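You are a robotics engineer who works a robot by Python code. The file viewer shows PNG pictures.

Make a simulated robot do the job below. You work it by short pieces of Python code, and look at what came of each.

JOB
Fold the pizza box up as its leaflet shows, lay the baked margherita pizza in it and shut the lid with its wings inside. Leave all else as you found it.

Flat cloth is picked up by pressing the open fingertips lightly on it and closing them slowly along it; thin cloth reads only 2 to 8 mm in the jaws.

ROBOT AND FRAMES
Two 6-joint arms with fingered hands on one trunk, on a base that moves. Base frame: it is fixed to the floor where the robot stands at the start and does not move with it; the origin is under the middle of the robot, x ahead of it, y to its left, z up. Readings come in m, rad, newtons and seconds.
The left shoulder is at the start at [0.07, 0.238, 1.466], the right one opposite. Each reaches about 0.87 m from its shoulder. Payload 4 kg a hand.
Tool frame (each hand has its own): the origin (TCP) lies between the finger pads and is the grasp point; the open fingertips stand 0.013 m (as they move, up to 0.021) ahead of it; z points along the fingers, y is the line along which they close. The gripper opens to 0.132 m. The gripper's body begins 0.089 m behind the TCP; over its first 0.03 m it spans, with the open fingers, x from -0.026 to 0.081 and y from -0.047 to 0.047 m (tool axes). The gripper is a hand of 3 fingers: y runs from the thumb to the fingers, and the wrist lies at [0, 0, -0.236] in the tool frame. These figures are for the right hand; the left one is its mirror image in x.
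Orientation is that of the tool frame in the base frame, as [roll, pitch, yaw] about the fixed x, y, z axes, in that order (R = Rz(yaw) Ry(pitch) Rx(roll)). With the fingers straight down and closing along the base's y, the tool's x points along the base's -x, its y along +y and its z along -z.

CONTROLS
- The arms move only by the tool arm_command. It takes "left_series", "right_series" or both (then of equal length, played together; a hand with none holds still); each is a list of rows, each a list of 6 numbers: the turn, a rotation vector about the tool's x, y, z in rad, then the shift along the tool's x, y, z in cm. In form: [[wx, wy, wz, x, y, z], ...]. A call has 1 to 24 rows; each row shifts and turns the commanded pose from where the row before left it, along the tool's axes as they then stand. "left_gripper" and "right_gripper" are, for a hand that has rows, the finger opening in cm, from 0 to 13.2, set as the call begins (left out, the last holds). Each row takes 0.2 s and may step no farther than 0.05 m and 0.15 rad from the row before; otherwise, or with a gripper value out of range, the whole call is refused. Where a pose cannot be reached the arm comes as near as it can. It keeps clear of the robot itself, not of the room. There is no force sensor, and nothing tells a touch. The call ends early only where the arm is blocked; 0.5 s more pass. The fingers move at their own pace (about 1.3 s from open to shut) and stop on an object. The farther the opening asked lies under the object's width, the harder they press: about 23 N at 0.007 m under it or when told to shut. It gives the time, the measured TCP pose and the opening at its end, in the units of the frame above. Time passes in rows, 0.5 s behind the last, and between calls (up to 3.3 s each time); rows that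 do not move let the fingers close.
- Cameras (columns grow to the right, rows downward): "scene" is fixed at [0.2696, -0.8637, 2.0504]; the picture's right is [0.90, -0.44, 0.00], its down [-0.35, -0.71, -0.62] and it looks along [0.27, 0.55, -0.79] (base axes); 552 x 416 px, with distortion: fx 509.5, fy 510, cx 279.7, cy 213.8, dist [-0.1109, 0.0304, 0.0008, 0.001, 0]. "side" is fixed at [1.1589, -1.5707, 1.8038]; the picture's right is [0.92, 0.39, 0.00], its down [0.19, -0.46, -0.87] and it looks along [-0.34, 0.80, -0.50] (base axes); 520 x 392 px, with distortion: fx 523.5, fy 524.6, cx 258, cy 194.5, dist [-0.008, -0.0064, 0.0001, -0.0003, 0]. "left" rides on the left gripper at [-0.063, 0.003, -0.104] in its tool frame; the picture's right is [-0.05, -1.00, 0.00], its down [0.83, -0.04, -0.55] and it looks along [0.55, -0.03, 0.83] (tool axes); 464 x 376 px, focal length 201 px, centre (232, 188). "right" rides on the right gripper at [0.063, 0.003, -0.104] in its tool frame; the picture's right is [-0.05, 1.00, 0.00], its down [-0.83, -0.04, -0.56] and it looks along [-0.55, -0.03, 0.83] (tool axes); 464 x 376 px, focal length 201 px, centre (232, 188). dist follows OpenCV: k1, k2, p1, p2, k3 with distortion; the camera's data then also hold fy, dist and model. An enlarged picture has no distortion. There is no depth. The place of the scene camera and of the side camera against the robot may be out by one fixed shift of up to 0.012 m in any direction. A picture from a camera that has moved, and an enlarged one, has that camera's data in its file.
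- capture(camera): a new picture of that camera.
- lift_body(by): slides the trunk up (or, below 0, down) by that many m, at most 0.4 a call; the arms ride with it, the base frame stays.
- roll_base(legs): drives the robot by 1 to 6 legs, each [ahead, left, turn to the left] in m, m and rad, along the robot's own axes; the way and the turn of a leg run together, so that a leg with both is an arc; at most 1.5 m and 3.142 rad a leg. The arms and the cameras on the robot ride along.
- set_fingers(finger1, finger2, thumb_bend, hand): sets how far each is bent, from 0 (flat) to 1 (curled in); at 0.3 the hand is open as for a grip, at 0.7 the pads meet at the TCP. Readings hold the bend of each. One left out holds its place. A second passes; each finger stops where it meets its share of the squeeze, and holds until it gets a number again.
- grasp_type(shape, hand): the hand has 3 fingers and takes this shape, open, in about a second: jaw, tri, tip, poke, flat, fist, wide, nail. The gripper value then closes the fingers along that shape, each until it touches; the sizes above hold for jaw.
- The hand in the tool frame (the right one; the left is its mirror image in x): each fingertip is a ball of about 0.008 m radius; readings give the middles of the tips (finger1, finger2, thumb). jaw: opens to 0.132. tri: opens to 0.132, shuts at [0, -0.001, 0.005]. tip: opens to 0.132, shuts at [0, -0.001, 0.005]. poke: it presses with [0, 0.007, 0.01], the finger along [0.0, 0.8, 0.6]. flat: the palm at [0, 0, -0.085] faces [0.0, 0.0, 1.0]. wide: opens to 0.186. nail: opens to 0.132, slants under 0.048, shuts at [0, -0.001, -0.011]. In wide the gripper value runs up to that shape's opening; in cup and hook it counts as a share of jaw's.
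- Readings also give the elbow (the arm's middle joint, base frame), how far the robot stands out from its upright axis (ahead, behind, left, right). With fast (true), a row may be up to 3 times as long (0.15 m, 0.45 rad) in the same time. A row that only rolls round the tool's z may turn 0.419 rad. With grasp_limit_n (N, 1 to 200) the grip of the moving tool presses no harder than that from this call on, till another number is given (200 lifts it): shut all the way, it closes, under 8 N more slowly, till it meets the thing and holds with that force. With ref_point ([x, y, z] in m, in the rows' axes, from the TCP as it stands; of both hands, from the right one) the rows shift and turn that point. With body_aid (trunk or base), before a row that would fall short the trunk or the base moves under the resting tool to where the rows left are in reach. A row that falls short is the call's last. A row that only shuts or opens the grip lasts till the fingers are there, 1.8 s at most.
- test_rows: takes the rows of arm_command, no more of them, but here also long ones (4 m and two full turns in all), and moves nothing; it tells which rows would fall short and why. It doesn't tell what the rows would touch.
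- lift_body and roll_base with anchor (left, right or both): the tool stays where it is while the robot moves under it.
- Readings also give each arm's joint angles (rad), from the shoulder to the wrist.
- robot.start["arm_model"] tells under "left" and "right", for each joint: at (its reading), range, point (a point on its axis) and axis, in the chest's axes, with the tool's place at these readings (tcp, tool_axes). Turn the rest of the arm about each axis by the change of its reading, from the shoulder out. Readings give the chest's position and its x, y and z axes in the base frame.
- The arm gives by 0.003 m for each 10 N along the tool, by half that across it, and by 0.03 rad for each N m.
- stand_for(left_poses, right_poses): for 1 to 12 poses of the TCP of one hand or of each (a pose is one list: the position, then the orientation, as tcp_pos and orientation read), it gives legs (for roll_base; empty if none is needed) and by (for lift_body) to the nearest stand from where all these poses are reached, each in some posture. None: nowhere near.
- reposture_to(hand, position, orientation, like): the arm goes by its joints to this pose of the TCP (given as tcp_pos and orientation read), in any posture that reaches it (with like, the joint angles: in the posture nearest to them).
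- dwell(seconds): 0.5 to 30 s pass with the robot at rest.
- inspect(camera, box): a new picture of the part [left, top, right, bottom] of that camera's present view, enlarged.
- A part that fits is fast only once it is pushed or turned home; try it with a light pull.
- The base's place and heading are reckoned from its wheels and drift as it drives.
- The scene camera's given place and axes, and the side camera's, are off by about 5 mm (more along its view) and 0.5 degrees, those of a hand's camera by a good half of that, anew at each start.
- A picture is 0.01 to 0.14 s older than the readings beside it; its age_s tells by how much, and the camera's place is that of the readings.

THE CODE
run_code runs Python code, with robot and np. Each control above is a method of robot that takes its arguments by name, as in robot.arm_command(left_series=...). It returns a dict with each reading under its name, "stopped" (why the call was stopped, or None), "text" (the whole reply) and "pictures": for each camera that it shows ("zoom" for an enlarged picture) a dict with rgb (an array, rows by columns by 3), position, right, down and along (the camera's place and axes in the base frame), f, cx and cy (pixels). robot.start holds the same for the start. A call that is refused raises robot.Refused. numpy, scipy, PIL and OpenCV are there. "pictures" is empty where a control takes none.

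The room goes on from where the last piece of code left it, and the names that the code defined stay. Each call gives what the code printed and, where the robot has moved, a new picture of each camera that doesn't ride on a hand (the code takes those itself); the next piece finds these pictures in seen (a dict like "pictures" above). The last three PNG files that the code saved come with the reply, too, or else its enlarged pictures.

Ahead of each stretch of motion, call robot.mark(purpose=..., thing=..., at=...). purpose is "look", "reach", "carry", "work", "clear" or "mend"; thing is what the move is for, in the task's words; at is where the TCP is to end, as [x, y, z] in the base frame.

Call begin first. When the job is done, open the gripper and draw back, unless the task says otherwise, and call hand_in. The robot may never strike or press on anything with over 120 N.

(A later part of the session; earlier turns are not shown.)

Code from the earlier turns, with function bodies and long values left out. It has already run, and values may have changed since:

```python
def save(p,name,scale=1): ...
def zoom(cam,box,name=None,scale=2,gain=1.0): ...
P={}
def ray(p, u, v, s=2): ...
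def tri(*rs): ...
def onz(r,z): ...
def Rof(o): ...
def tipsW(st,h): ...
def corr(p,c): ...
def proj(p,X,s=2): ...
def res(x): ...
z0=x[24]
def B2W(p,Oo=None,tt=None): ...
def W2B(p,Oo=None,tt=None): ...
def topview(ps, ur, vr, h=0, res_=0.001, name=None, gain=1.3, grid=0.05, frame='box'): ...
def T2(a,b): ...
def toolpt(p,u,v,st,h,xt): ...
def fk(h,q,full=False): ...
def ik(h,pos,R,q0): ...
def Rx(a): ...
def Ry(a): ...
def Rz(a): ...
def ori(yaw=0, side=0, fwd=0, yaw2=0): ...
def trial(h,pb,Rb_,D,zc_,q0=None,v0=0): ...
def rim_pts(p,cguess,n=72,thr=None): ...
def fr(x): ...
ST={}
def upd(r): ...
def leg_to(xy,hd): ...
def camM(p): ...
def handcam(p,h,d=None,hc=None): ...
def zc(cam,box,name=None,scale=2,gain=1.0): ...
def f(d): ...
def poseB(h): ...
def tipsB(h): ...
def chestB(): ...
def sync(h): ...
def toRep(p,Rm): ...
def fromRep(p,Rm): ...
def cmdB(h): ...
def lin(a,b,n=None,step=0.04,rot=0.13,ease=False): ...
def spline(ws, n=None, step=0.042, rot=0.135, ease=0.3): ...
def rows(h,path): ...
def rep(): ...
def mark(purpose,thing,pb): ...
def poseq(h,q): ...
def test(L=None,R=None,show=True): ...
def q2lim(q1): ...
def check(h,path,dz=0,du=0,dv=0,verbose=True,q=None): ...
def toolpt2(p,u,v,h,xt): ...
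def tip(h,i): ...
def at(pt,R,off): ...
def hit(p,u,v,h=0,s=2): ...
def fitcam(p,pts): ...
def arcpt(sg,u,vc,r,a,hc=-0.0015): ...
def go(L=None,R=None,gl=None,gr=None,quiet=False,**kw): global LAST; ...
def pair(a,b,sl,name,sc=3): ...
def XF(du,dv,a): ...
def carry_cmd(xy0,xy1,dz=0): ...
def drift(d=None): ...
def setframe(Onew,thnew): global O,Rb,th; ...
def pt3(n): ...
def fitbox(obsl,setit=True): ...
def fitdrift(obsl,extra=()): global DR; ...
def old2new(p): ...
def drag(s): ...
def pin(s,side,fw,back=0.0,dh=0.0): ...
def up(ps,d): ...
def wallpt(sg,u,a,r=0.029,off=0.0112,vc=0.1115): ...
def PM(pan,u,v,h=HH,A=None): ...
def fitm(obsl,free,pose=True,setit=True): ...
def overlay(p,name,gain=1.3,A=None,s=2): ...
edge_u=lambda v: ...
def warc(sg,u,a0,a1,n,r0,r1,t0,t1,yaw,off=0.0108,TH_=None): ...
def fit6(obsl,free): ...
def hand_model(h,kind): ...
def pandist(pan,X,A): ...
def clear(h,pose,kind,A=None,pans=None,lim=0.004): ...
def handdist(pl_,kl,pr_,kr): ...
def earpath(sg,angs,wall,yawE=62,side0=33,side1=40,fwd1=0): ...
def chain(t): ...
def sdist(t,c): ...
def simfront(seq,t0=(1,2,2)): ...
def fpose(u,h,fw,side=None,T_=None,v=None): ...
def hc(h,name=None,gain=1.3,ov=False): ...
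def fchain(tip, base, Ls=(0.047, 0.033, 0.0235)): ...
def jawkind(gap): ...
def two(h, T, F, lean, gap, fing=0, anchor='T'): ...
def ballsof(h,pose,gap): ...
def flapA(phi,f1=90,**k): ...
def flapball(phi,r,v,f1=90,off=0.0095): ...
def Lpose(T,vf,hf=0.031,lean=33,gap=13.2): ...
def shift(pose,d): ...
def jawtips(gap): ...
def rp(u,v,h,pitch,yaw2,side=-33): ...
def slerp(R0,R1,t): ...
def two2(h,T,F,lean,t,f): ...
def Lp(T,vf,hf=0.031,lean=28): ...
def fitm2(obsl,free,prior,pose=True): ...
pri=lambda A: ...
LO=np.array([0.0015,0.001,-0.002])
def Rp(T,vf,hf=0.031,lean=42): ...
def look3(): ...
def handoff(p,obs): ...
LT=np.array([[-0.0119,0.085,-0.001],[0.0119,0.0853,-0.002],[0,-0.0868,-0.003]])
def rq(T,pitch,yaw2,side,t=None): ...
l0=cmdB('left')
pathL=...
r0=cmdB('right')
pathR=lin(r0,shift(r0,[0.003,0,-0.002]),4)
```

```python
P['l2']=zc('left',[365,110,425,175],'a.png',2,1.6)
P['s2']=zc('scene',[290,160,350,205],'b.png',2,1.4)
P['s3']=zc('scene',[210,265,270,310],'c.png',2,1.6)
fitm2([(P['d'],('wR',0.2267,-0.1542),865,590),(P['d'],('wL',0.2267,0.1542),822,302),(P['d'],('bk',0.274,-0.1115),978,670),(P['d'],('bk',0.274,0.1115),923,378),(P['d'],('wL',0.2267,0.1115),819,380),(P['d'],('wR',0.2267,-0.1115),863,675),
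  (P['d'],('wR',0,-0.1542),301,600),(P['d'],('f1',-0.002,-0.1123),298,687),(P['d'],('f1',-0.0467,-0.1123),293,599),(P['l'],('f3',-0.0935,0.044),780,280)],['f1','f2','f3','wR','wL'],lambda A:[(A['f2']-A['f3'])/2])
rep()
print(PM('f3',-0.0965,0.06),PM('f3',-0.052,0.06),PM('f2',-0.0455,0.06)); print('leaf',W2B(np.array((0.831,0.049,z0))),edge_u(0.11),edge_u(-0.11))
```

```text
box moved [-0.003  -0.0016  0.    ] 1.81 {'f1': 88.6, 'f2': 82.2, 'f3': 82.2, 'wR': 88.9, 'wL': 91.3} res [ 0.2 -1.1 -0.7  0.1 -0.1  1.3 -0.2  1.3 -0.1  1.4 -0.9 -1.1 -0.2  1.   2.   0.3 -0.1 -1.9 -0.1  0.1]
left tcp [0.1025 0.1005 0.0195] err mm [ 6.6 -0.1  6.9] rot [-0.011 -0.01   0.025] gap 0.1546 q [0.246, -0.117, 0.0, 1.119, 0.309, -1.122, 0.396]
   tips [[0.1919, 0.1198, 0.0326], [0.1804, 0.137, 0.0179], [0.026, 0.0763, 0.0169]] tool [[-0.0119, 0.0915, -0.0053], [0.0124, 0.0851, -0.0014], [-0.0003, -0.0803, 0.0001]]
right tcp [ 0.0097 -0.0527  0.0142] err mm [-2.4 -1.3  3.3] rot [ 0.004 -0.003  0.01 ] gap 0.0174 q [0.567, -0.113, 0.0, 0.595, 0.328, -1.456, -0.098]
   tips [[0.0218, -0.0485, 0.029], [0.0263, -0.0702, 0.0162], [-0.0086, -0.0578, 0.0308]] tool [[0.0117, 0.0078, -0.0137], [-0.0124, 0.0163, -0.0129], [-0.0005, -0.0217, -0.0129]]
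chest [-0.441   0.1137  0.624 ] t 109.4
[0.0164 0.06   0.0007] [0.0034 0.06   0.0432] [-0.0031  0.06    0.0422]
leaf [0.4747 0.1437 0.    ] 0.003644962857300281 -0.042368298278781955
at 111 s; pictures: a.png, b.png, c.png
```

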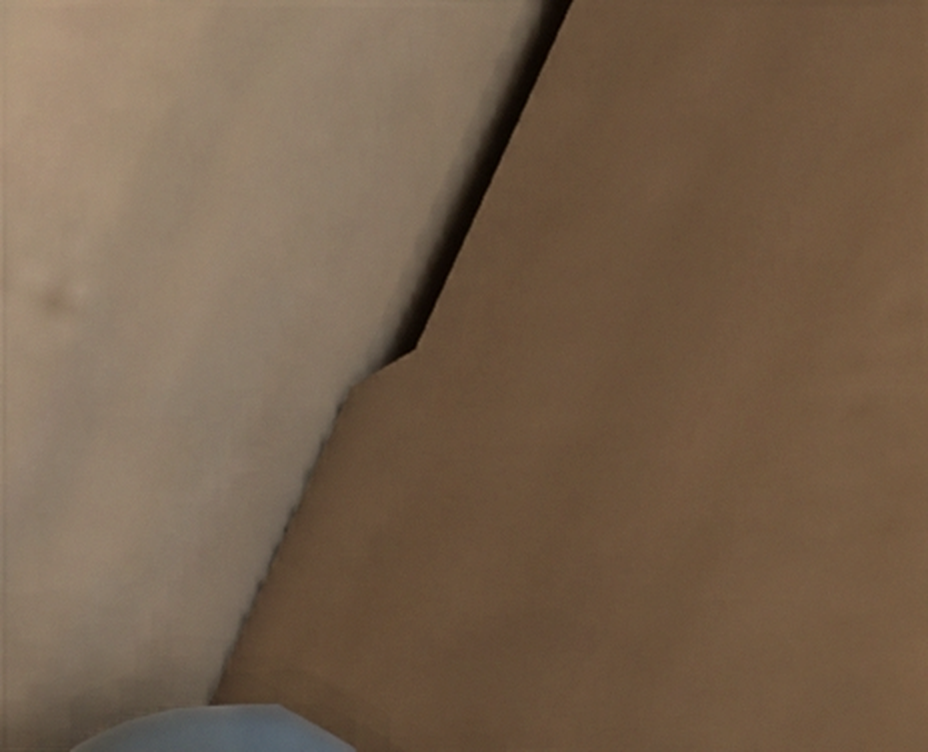

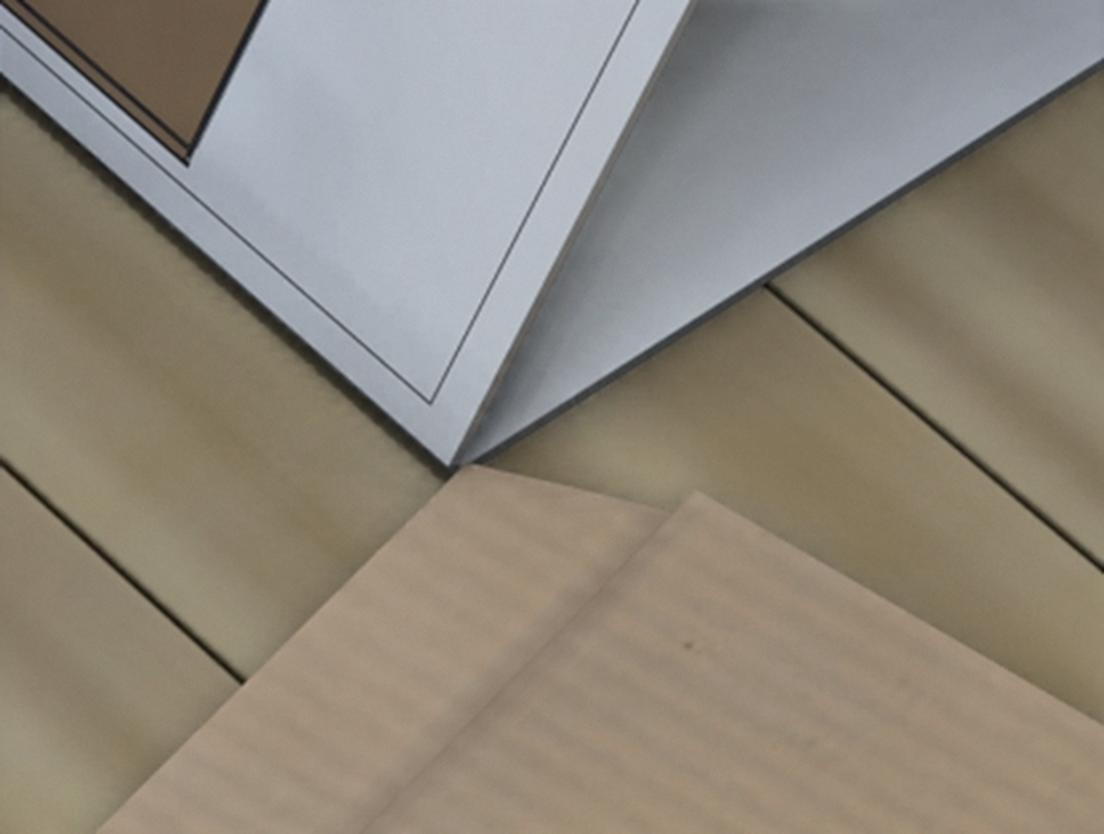

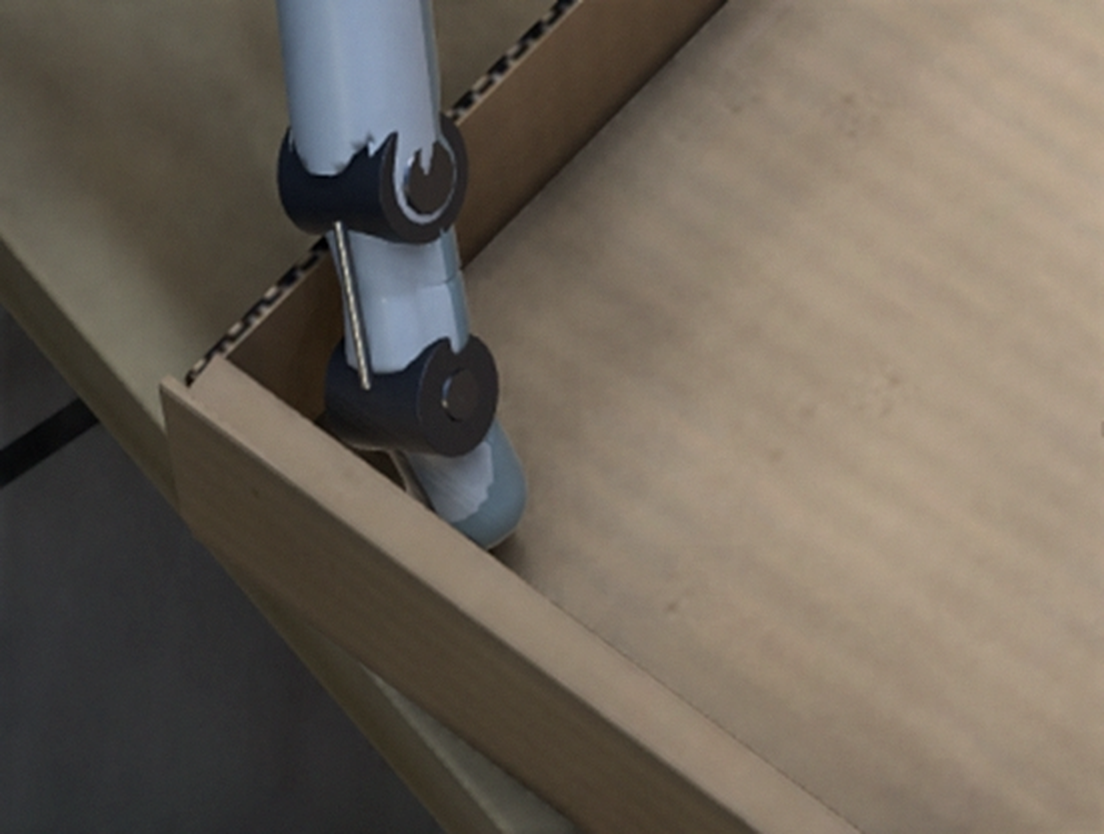

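```python
def lq(T,pitch,side,gap,yaw2=0):
    y,z=jawtips(gap); return at(T,ori(-90,side,pitch,yaw2),(0,-y-0.0005,z-0.0003))
l0=cmdB('left')
G2=4.6
Lg=lq((-0.0205,0.058,0.0355),-14,26,G2,-2)
ws=[l0,shift(l0,[0.013,0.001,0.005]),shift(l0,[0.012,0.005,0.035]),shift(lq((0.02,0.066,0.072),-10,26,G2,5),[0,0,0]),lq((-0.021,0.058,0.070),-14,26,G2,-2),Lg]
pathL=[ws[1]]+spline(ws[1:],step=0.028,rot=0.1)
for i,a in enumerate(pathL):
    g=max(G2,15.5-2.0*(i+1)); print(round(g,1),np.round(ballsof('left',a,g),3).tolist(),clear('left',a,jawkind(g),lim=0.004),handdist(a,jawkind(g),poseB('right'),'nail4')[0])
check('left',pathL); test(L=pathL)
```

```text
13.5 [[0.185, 0.11, 0.021], [0.179, 0.131, 0.011], [0.036, 0.079, 0.012]] {'base:th.tip': 2.9, 'wL:th.1': 2.2, 'wL:f1.1': 0.9, 'wL:f1.2': -8.8, 'wL:f1.tip': -9.0} 0.11
11.5 [[0.175, 0.111, 0.044], [0.169, 0.131, 0.033], [0.045, 0.085, 0.035]] {'wL:f1.2': -1.8, 'wL:f1.tip': -7.5} 0.116
9.5 [[0.159, 0.102, 0.055], [0.154, 0.123, 0.045], [0.048, 0.087, 0.053]] {'wL:f2.tip': 3.0} 0.118
7.5 [[0.126, 0.081, 0.062], [0.122, 0.102, 0.052], [0.035, 0.077, 0.066]] {'wL:f2.tip': 3.9} 0.104
5.5 [[0.088, 0.061, 0.065], [0.084, 0.082, 0.055], [0.016, 0.066, 0.073]] {} 0.086
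4.6 [[0.048, 0.048, 0.062], [0.046, 0.069, 0.052], [-0.014, 0.059, 0.071]] {} 0.07
4.6 [[0.041, 0.045, 0.052], [0.039, 0.066, 0.042], [-0.021, 0.058, 0.062]] {} 0.062
4.6 [[0.041, 0.045, 0.025], [0.039, 0.066, 0.015], [-0.02, 0.058, 0.035]] {} 0.053
left 8 err 0.0000 margin 0.19 chest -0.038 elbow 1.04 q [ 0.3  -0.19  0.    1.05  0.31 -1.49  0.24]
left hand would fall short: row 6, 7 (row 6: the arm would meet the robot's body; short by 0.035 m and 0.105 rad; the last pose is in reach with the trunk moved by 0.05 m; with body_aid the robot looks for a place from which the rows are in reach)
at 111 s; pictures: scene, side
```

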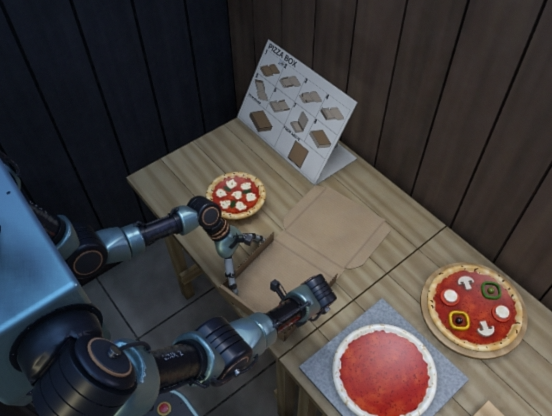

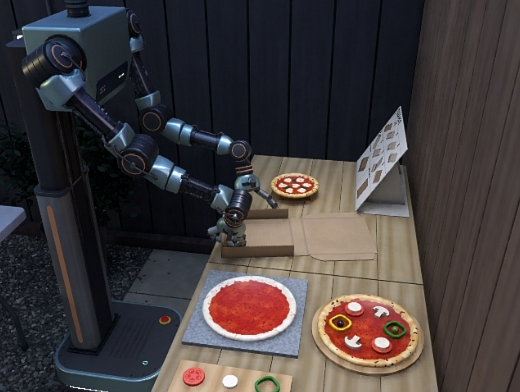

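```python
Lg=lq((-0.0205,0.066,0.0345),-15,28,G2,-1)
def yawT(pose,a,off=LT[2]): return at(pose[0]+pose[1]@off,Rz(a)@pose[1],off)
w1=shift(yawT(l0,2.5),[0.013,0,0.008]); w2=shift(yawT(l0,5),[0.013,0.002,0.04])
ws=[w1,w2,lq((0.025,0.078,0.076),-8,30,G2,6),lq((-0.021,0.068,0.072),-12,33,G2,-1),Lg]
pathL=[w1]+spline(ws,step=0.028,rot=0.1)
for i,a in enumerate(pathL):
    g=max(G2,15.5-2.0*(i+1)); print(round(g,1),np.round(ballsof('left',a,g),3).tolist(),clear('left',a,jawkind(g),lim=0.004),handdist(a,jawkind(g),poseB('right'),'nail4')[0])
check('left',pathL); test(L=pathL)
```

```text
13.5 [[0.184, 0.116, 0.024], [0.177, 0.137, 0.014], [0.036, 0.079, 0.015]] {'wL:th.1': 3.8, 'wL:f1.2': -2.9, 'wL:f1.tip': -4.6} 0.109
11.5 [[0.173, 0.119, 0.046], [0.166, 0.139, 0.036], [0.046, 0.085, 0.038]] {'wL:f1.tip': -0.0} 0.115
9.5 [[0.161, 0.114, 0.059], [0.154, 0.134, 0.048], [0.052, 0.089, 0.054]] {} 0.121
7.5 [[0.137, 0.099, 0.067], [0.132, 0.119, 0.056], [0.046, 0.087, 0.067]] {} 0.116
5.5 [[0.106, 0.082, 0.072], [0.101, 0.102, 0.06], [0.033, 0.081, 0.074]] {} 0.11
4.6 [[0.075, 0.069, 0.072], [0.071, 0.089, 0.06], [0.011, 0.075, 0.076]] {} 0.102
4.6 [[0.044, 0.058, 0.067], [0.041, 0.078, 0.054], [-0.019, 0.068, 0.073]] {} 0.093
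4.6 [[0.041, 0.055, 0.051], [0.039, 0.076, 0.039], [-0.021, 0.067, 0.06]] {} 0.08
4.6 [[0.041, 0.054, 0.023], [0.039, 0.075, 0.012], [-0.021, 0.066, 0.034]] {'base:f2.tip': 3.8} 0.066
left 9 err 0.0000 margin 0.24 chest 0.011 elbow 1.05 q [ 0.29 -0.16  0.    1.05  0.38 -1.49  0.24]
every row is in reach
at 111 s; pictures: scene, side
```

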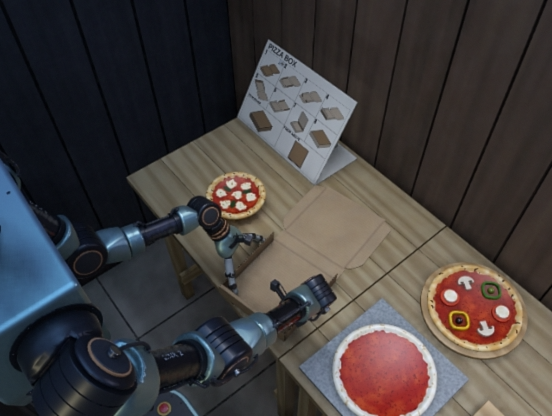

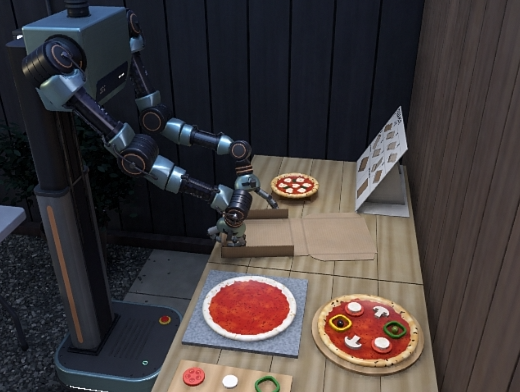

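```python
mark('reach','front wall and inner flap',Lg[0])
go(L=pathL,gl=G2)
look3(); print(ST['right_bend'],ST['left_bend'])
```

```text
left tcp [0.009  0.0669 0.0324] err mm [-2.5 -1.1  1.4] rot [ 0.002 -0.002 -0.004] gap 0.0459 q [0.267, -0.162, 0.0, 1.098, 0.377, -1.504, 0.237]
   tips [[0.0372, 0.0533, 0.026], [0.0352, 0.0742, 0.015], [-0.0248, 0.0659, 0.0384]] tool [[-0.012, 0.0292, 0.0051], [0.0117, 0.0297, 0.0053], [-0.0002, -0.0341, 0.0034]]
right tcp [ 0.012  -0.0516  0.0134] err mm [-0.1 -0.1  2.5] rot [ 0.003 -0.005  0.003] gap 0.0136 q [0.574, -0.115, 0.0, 0.586, 0.328, -1.447, -0.093]
   tips [[0.0242, -0.0474, 0.0282], [0.0244, -0.0687, 0.0164], [-0.0036, -0.0563, 0.0297]] tool [[0.0117, 0.0078, -0.0137], [-0.0122, 0.0121, -0.0126], [0.0, -0.019, -0.0131]]
chest [-0.4397  0.1131  0.6249] t 112.9
[0.75, 0.73, 0.51] [0.57, 0.58, 0.55]
at 113 s; pictures: scene, side, a.png, b.png, c.png
```

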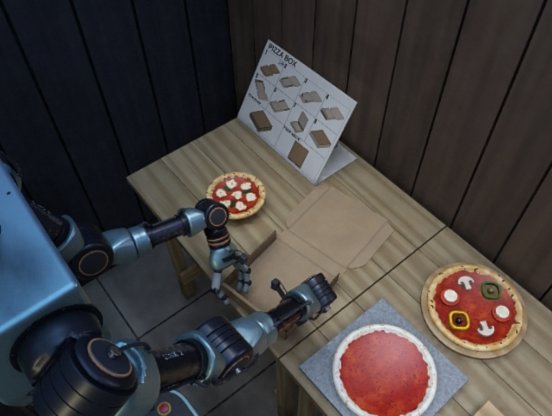

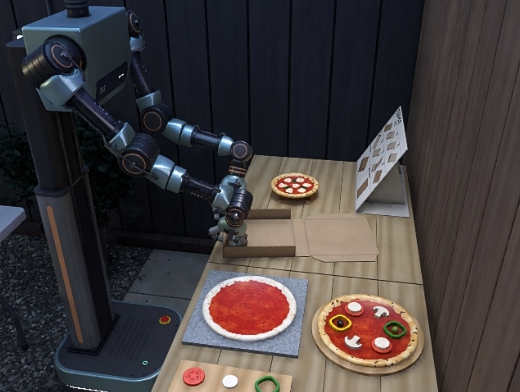

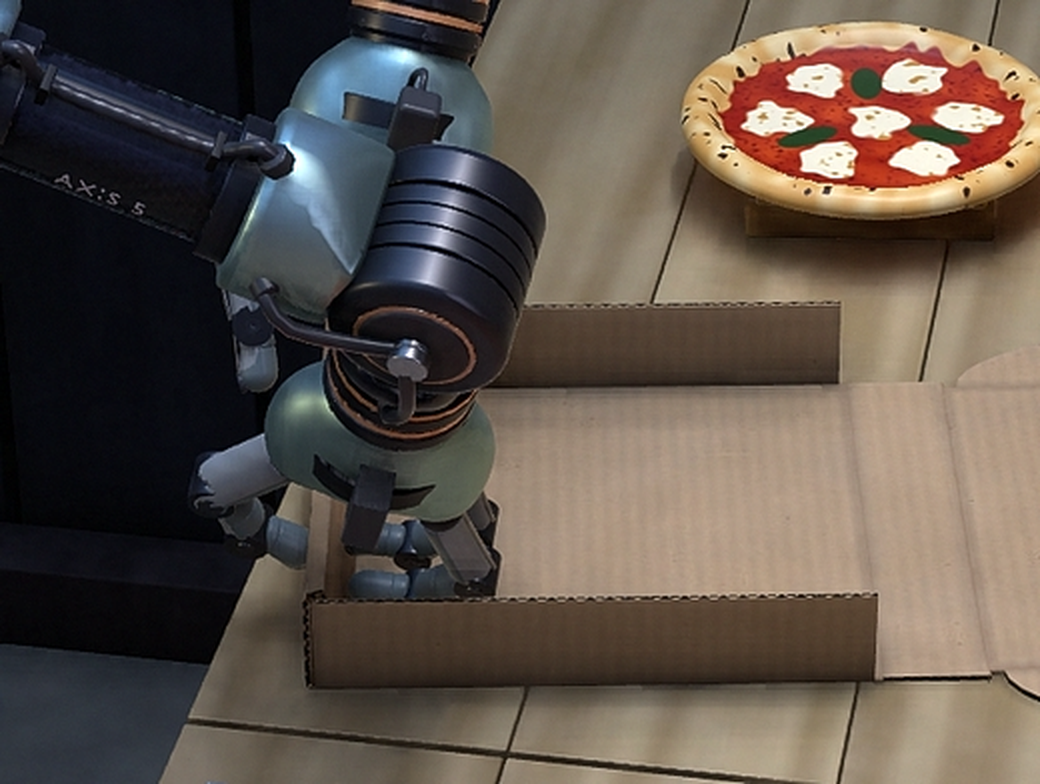

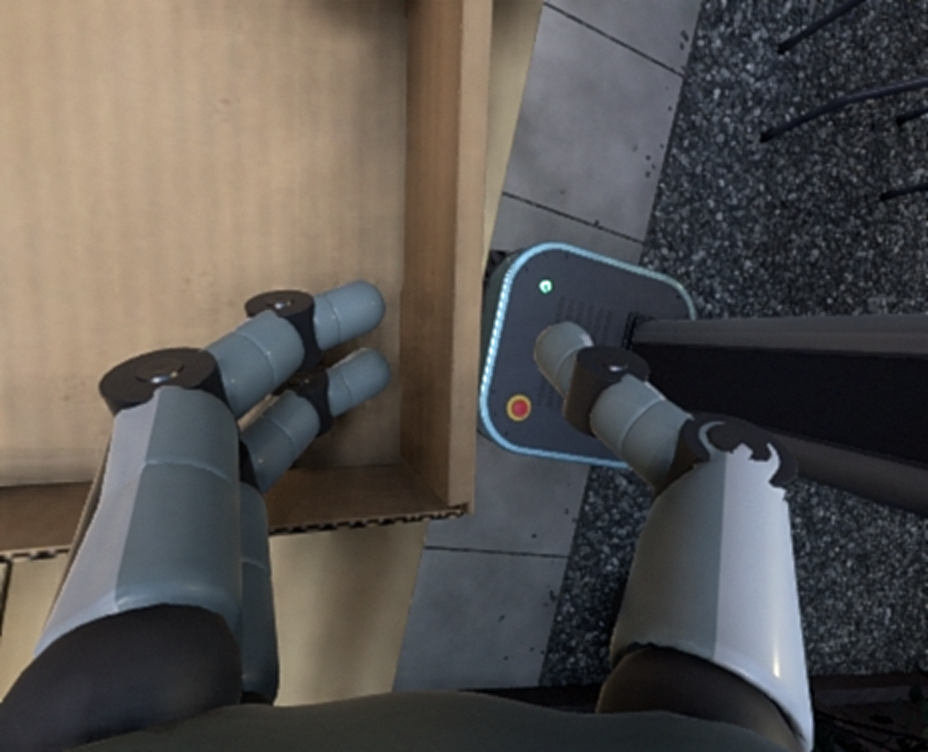

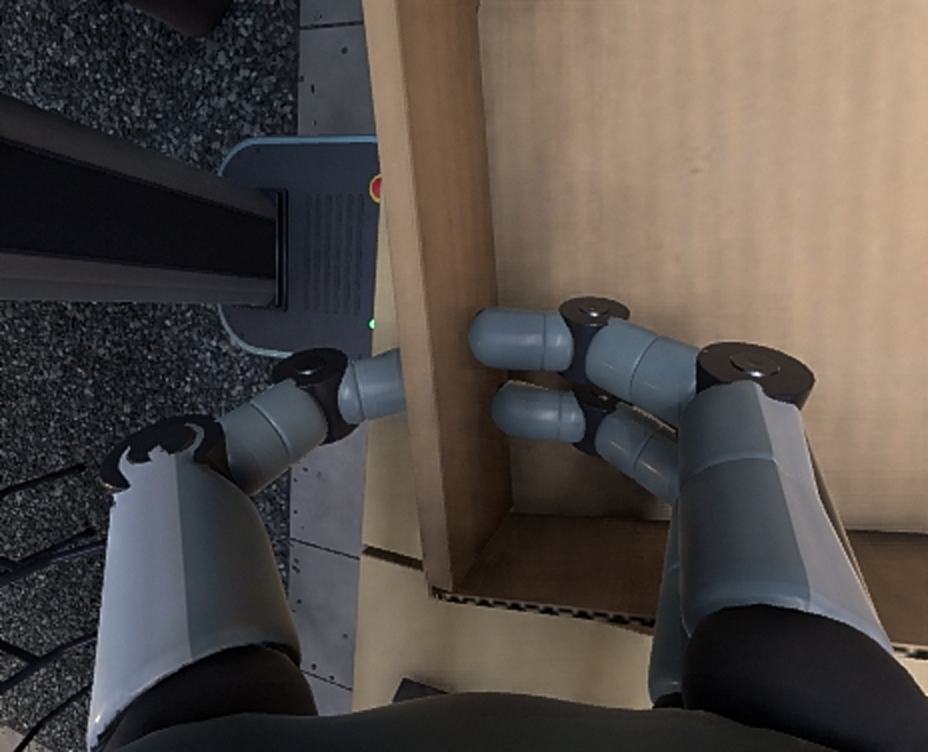

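```python
fitm2([(P['d'],('wR',0.2267,-0.1542),877,595),(P['d'],('wL',0.2267,0.1542),840,303),(P['d'],('bk',0.274,-0.1115),991,676),(P['d'],('bk',0.274,0.1115),941,382),(P['d'],('wL',0.2267,0.1115),838,383),(P['d'],('wR',0.2267,-0.1115),875,679),
  (P['d'],('wR',0,-0.1542),313,599),(P['d'],('f1',-0.002,-0.1123),309,686),(P['d'],('f1',-0.0467,-0.1123),306,597),(P['l'],('f3',-0.0935,0.1056),402,453),(P['l'],('f1',-0.0467,0.1123),470,510)],['f1','f2','f3','wR','wL'],lambda A:[(A['f2']-A['f3'])/2])
overlay(P['l'],'a.png',1.4)
print(PM('f3',-0.0965,0.06)); print(tipsB('left'))
sync('left')
l0=cmdB('left'); Lc=(np.array([0.0045,l0[0][1],0.0245]),ori(-90,28,-19,-1))
print(np.round(ballsof('left',Lc,1.3),4))
check('left',[Lc])
```

```text
box moved [ 0.0063 -0.001   0.    ] -0.86 {'f1': 91.3, 'f2': 83.2, 'f3': 83.2, 'wR': 90.4, 'wL': 86.9} res [ 0.4 -1.6 -0.8  0.1 -0.4  2.5  0.4  2.9 -0.8  3.2 -0.6  1.  -0.6  1.5  2.4  2.5  3.6  1.1  0.   0.1  3.1  5.1]
[ 0.0149  0.06   -0.0007]
[[ 0.0301  0.0548  0.026 ]
 [ 0.0278  0.0757  0.015 ]
 [-0.0321  0.0664  0.0384]]
[[ 0.0184  0.0547  0.0207]
 [ 0.0151  0.0759  0.0101]
 [-0.0114  0.0661  0.0257]]
left 1 err 0.0000 margin 0.25 chest 0.029 elbow 0.90 q [ 0.37 -0.15  0.    0.9   0.41 -1.49  0.23]
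at 113 s; pictures: a.png
```

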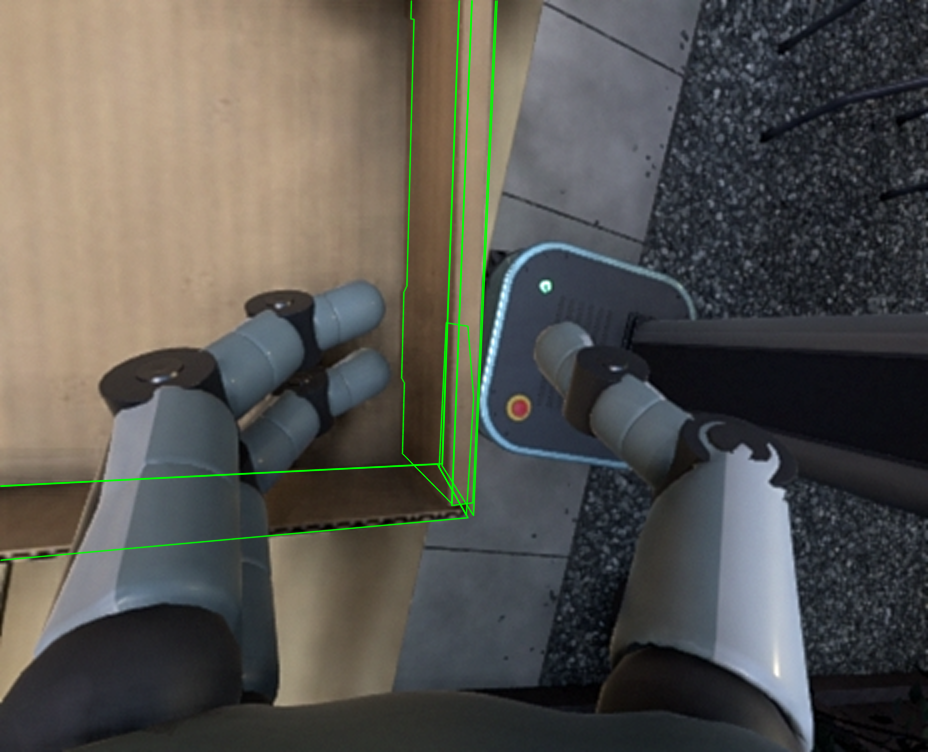

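```python
Lc=(np.array([0.005,l0[0][1],0.0255]),ori(-90,28,-19,-1))
mark('work','inner flap: tabs into the slots',Lc[0])
go(L=lin(l0,Lc,2)+[Lc]*5,gl=0,grasp_limit_n=200)
look3(); print(ST['right_bend'],ST['left_bend'])
```

```text
left tcp [0.0058 0.0676 0.0273] err mm [ 0.8 -0.4  1.8] rot [0.002 0.001 0.004] gap 0.0164 q [0.358, -0.145, 0.0, 0.935, 0.414, -1.501, 0.241]
   tips [[0.0162, 0.0549, 0.0249], [0.0201, 0.0762, 0.0113], [-0.0138, 0.0657, 0.031]] tool [[-0.0116, 0.0107, 0.0049], [0.0127, 0.0186, 0.0052], [-0.0005, -0.0197, 0.0036]]
right tcp [ 0.0065 -0.0505  0.0134] err mm [-0.1 -0.1  2.5] rot [ 0.003 -0.005  0.003] gap 0.0136 q [0.574, -0.115, 0.0, 0.585, 0.328, -1.447, -0.093]
   tips [[0.0186, -0.0462, 0.0282], [0.0191, -0.0674, 0.0164], [-0.0091, -0.0554, 0.0297]] tool [[0.0117, 0.0078, -0.0137], [-0.0122, 0.0121, -0.0126], [0.0, -0.019, -0.0131]]
chest [-0.4475  0.1075  0.6248] t 114.8
[0.75, 0.73, 0.51] [0.68, 0.64, 0.64]
at 115 s; pictures: scene, side, a.png, b.png, c.png
```

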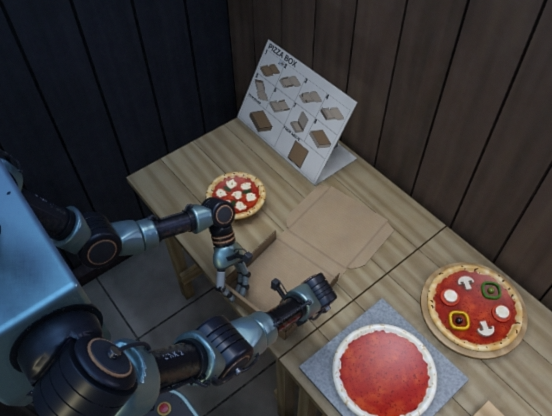

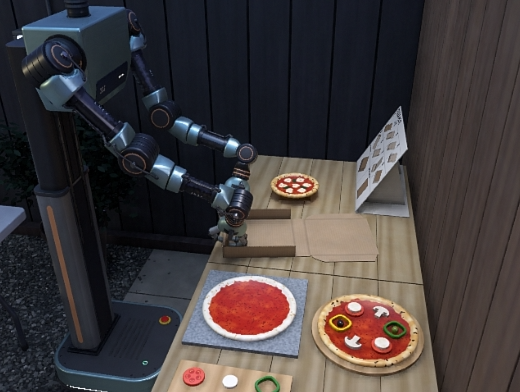

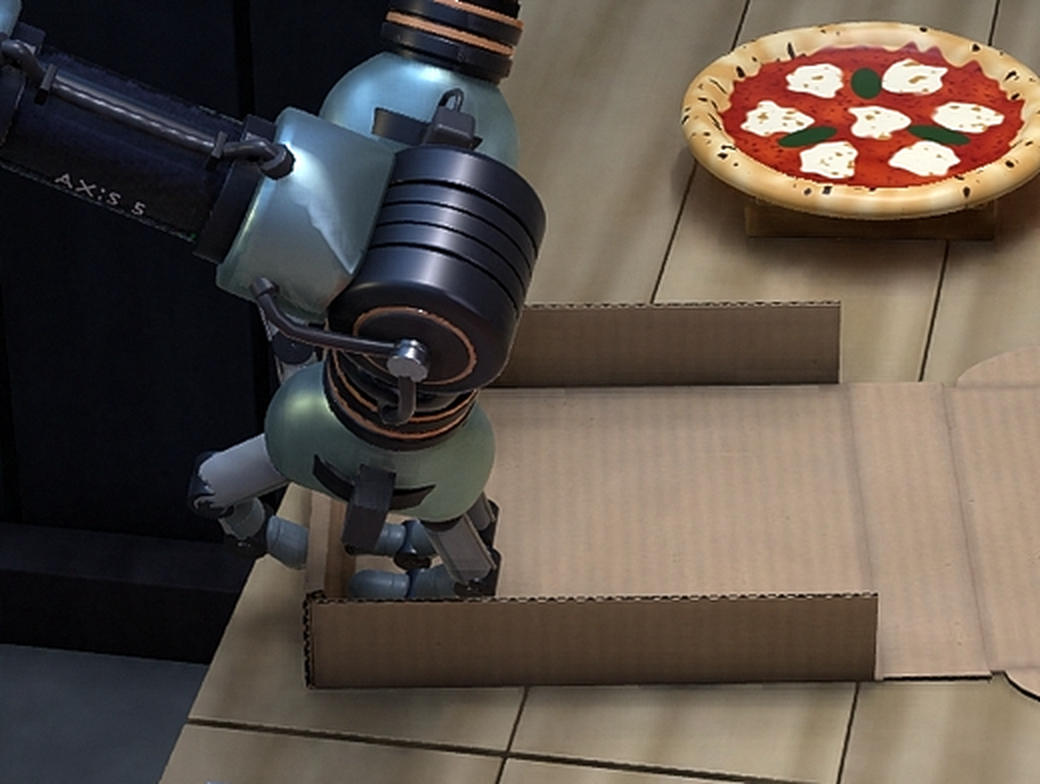

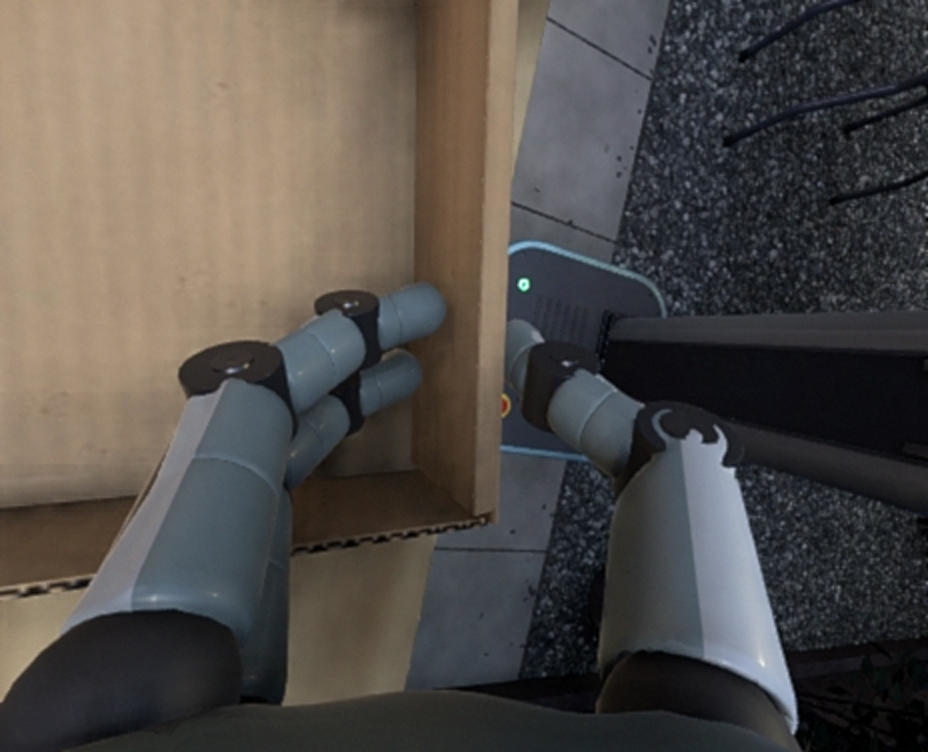

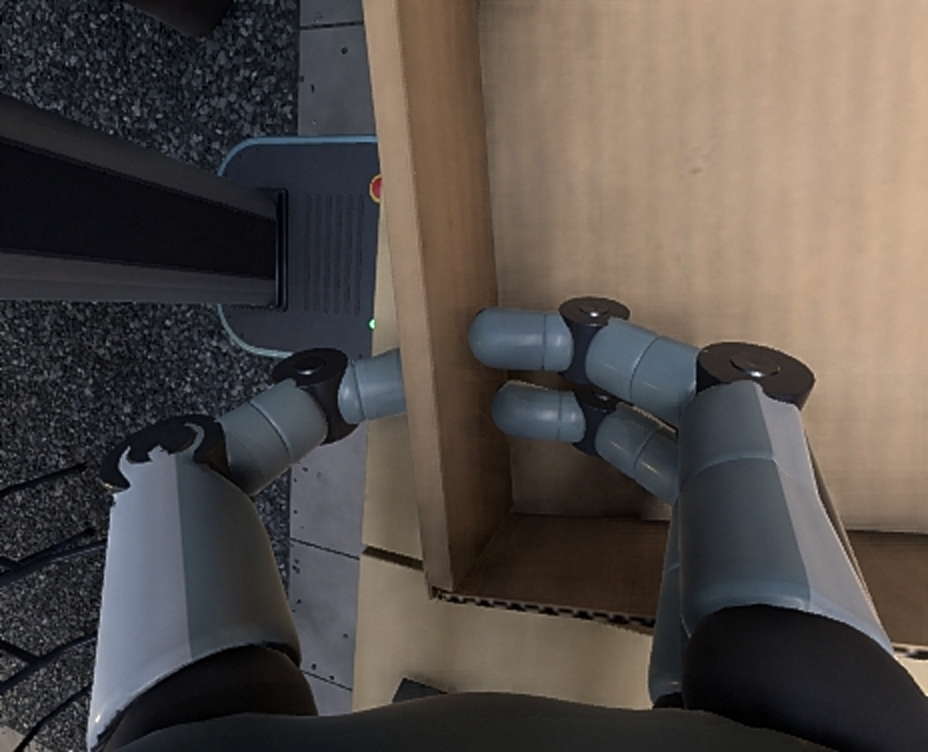

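```python
P['l2']=zc('left',[170,0,290,150],'a.png',2,1.7)
P['r2']=zc('right',[170,0,290,150],'b.png',2,1.7)
P['l3']=zc('left',[190,200,270,275],'c.png',2,2.0)
```

```text
at 115 s; pictures: a.png, b.png, c.png
```

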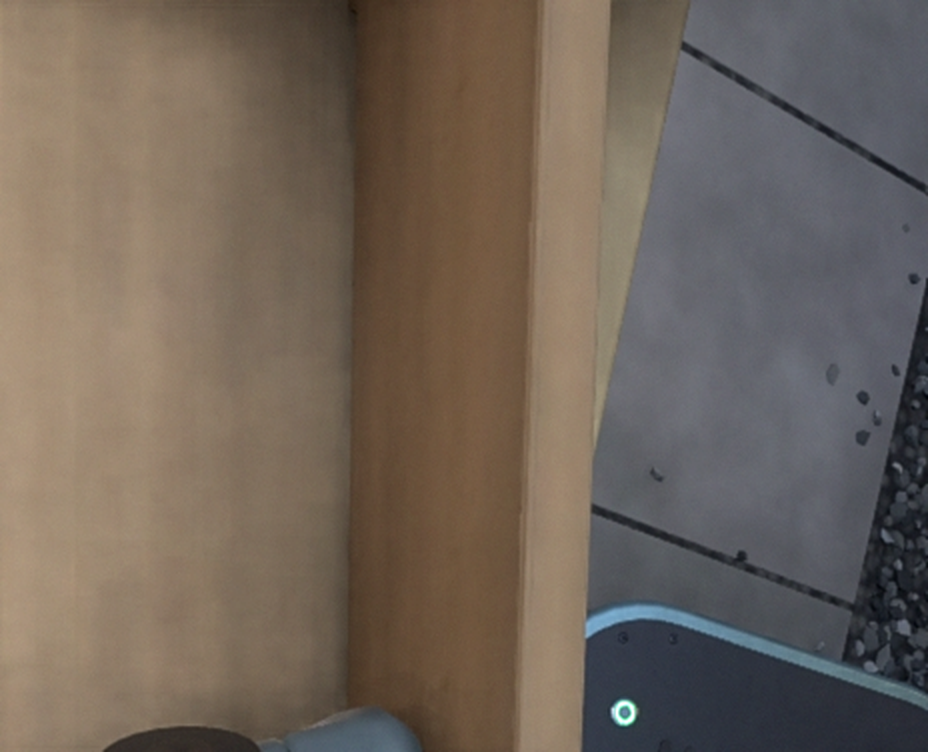

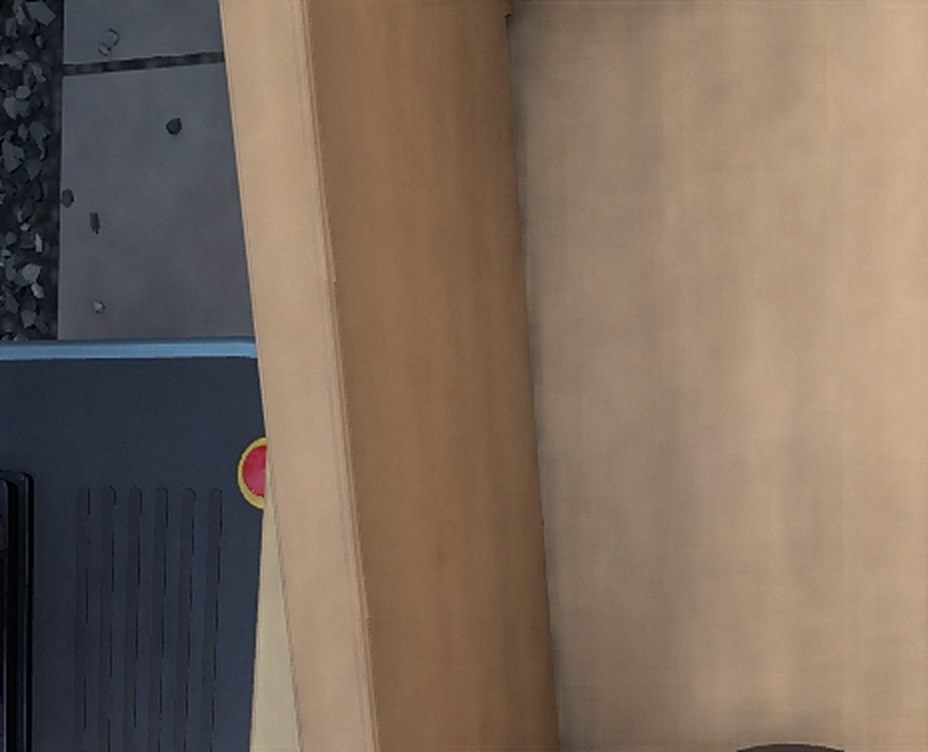

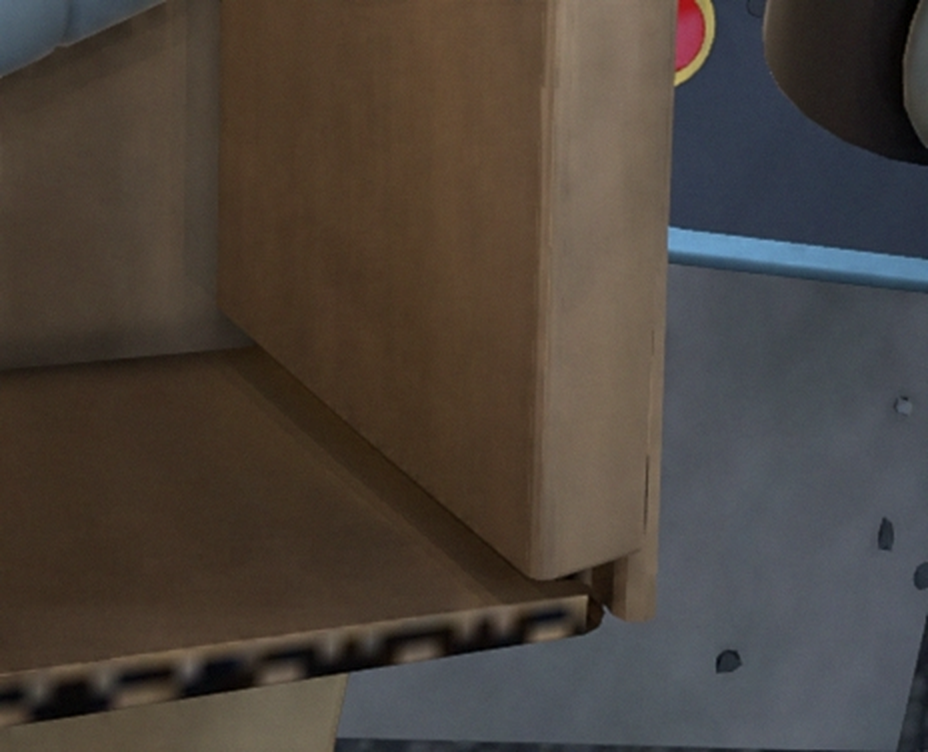

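```python
p=P['l3']
def hb(p,u,v,h): return np.round(hit(p,u,v,h),4)
print('flap bottom corner',hb(p,220,310,0.001),'wall/floor line',hb(p,0,372,0),hb(p,255,348,0))
print('wall top inner front',hb(p,586,596,0.0414),'wall top outer front',hb(p,588,632,0.0414),'ear outer',hb(p,604,612,0.040))
for h in(0.043,0.045): print(h,'strip inner corner',hb(p,540,580,h),'strip outer',hb(p,645,550,h),'f1 top outer corner',hb(p,655,620,h),'f1 top inner',hb(p,626,618,h))
P['r3']=zc('right',[195,235,275,310],'a.png',2,2.0)
P['d2']=zc('side',[216,238,246,262],'b.png',2,2.0)
P['s3']=zc('scene',[205,275,245,305],'c.png',2,1.8)
print(W2B(P['l3']['position']))
```

```text
flap bottom corner [0.0143 0.1079 0.001 ] wall/floor line [0.0299 0.1115 0.    ] [0.0114 0.1113 0.    ]
wall top inner front [0.0023 0.1125 0.0414] wall top outer front [0.0021 0.1147 0.0414] ear outer [0.0005 0.1144 0.04  ]
0.043 strip inner corner [0.0058 0.1104 0.043 ] strip outer [-0.0004  0.1094  0.043 ] f1 top outer corner [-0.0013  0.1137  0.043 ] f1 top inner [0.0005 0.1133 0.043 ]
0.045 strip inner corner [0.0067 0.1094 0.045 ] strip outer [0.0005 0.1085 0.045 ] f1 top outer corner [-0.0003  0.1126  0.045 ] f1 top inner [0.0015 0.1122 0.045 ]
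[0.0469 0.0607 0.1411]
at 115 s; pictures: a.png, b.png, c.png
```

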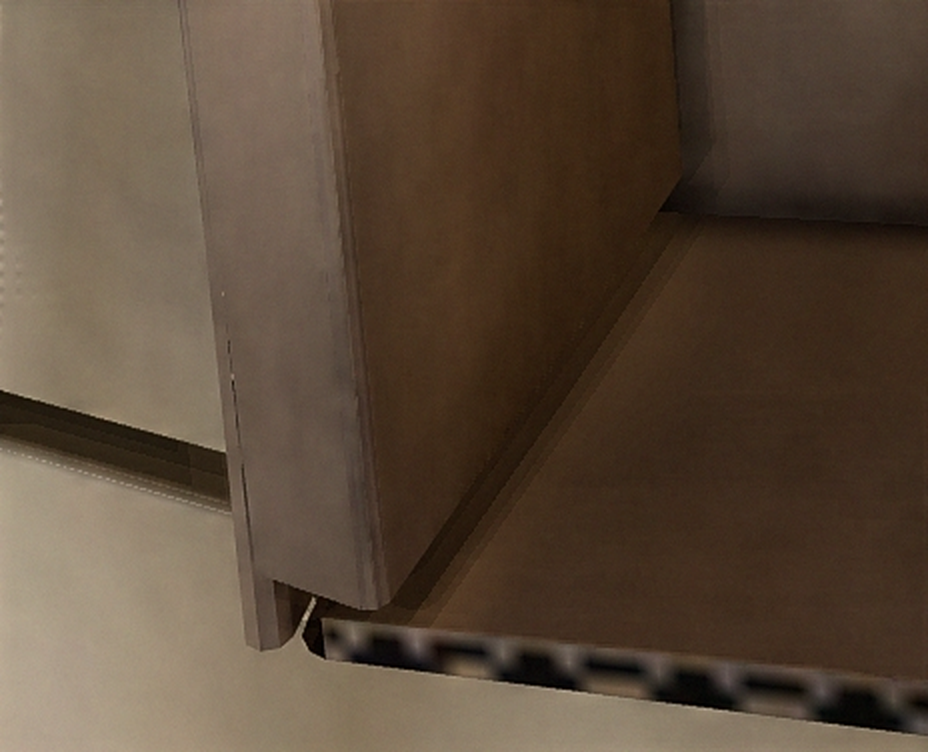

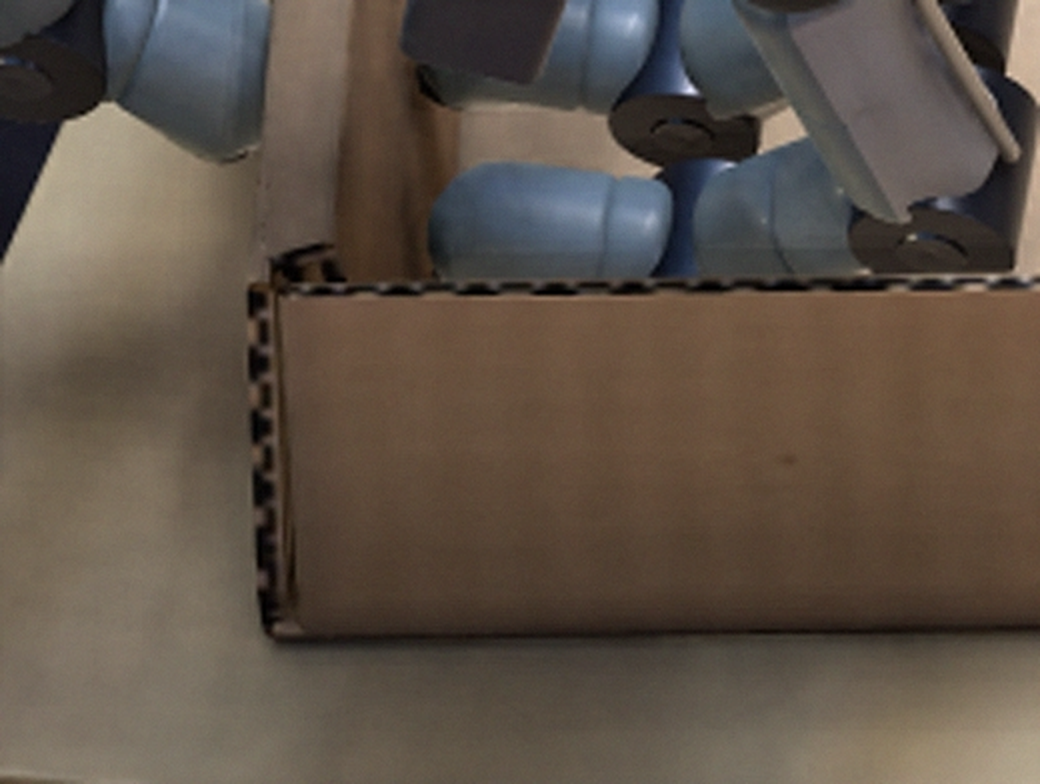

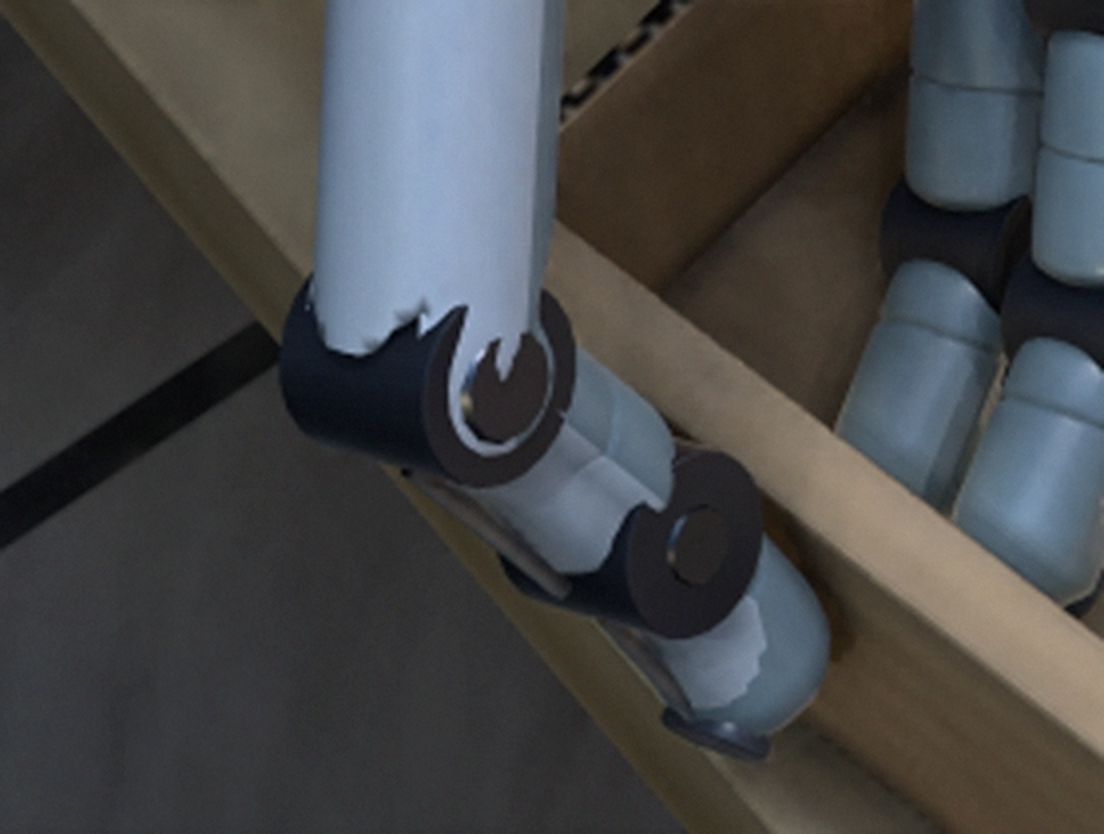

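```python
def roll(pose,deg,off,d=(0,0,0)):
    c=pose[0]+pose[1]@np.array(off); return at(c+d,pose[1]@Rz(deg),off)
lP,rP=cmdB('left'),cmdB('right')
oL,oR=(0,-0.003,0.004),(0,-0.0045,-0.013)
pathL=[roll(lP,a,oL,(0,0,-0.00004*a)) for a in(8,16,24)]
pathR=[roll(rP,-a,oR,(0,0,-0.00004*a)) for a in(8,16,24)]
print(np.round(ballsof('left',pathL[-1],1.8),4))
mark('work','inner flap: tabs into the slots',pathL[-1][0])
go(L=pathL,R=pathR)
look3(); print(ST['right_bend'],ST['left_bend'])
```

```text
[[ 0.016   0.0484  0.0252]
 [ 0.0222  0.0676  0.0123]
 [-0.0129  0.0714  0.0233]]
left tcp [0.0053 0.0685 0.0271] err mm [0.3 1.6 2. ] rot [ 0.005 -0.     0.019] gap 0.0129 q [0.351, -0.147, 0.0, 0.946, 0.412, -1.497, -0.166]
   tips [[0.0137, 0.0517, 0.0279], [0.0145, 0.0746, 0.019], [-0.0068, 0.0713, 0.0262]] tool [[-0.0119, 0.0137, 0.0047], [0.0116, 0.0073, 0.0013], [-0.0002, -0.0121, 0.0029]]
right tcp [ 0.0078 -0.0493  0.0148] err mm [ 1.4 -0.6  4. ] rot [-0.004 -0.001 -0.018] gap 0.0086 q [0.569, -0.119, 0.0, 0.599, 0.326, -1.449, -0.485]
   tips [[0.0178, -0.04, 0.0283], [0.0189, -0.0652, 0.0224], [-0.006, -0.0607, 0.0279]] tool [[0.0119, 0.0114, -0.0099], [-0.0125, 0.005, -0.0158], [-0.0001, -0.0176, -0.0135]]
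chest [-0.4478  0.1077  0.6249] t 116.1
[0.73, 0.77, 0.54] [0.67, 0.71, 0.66]
at 116 s; pictures: scene, side, a.png, b.png, c.png
```

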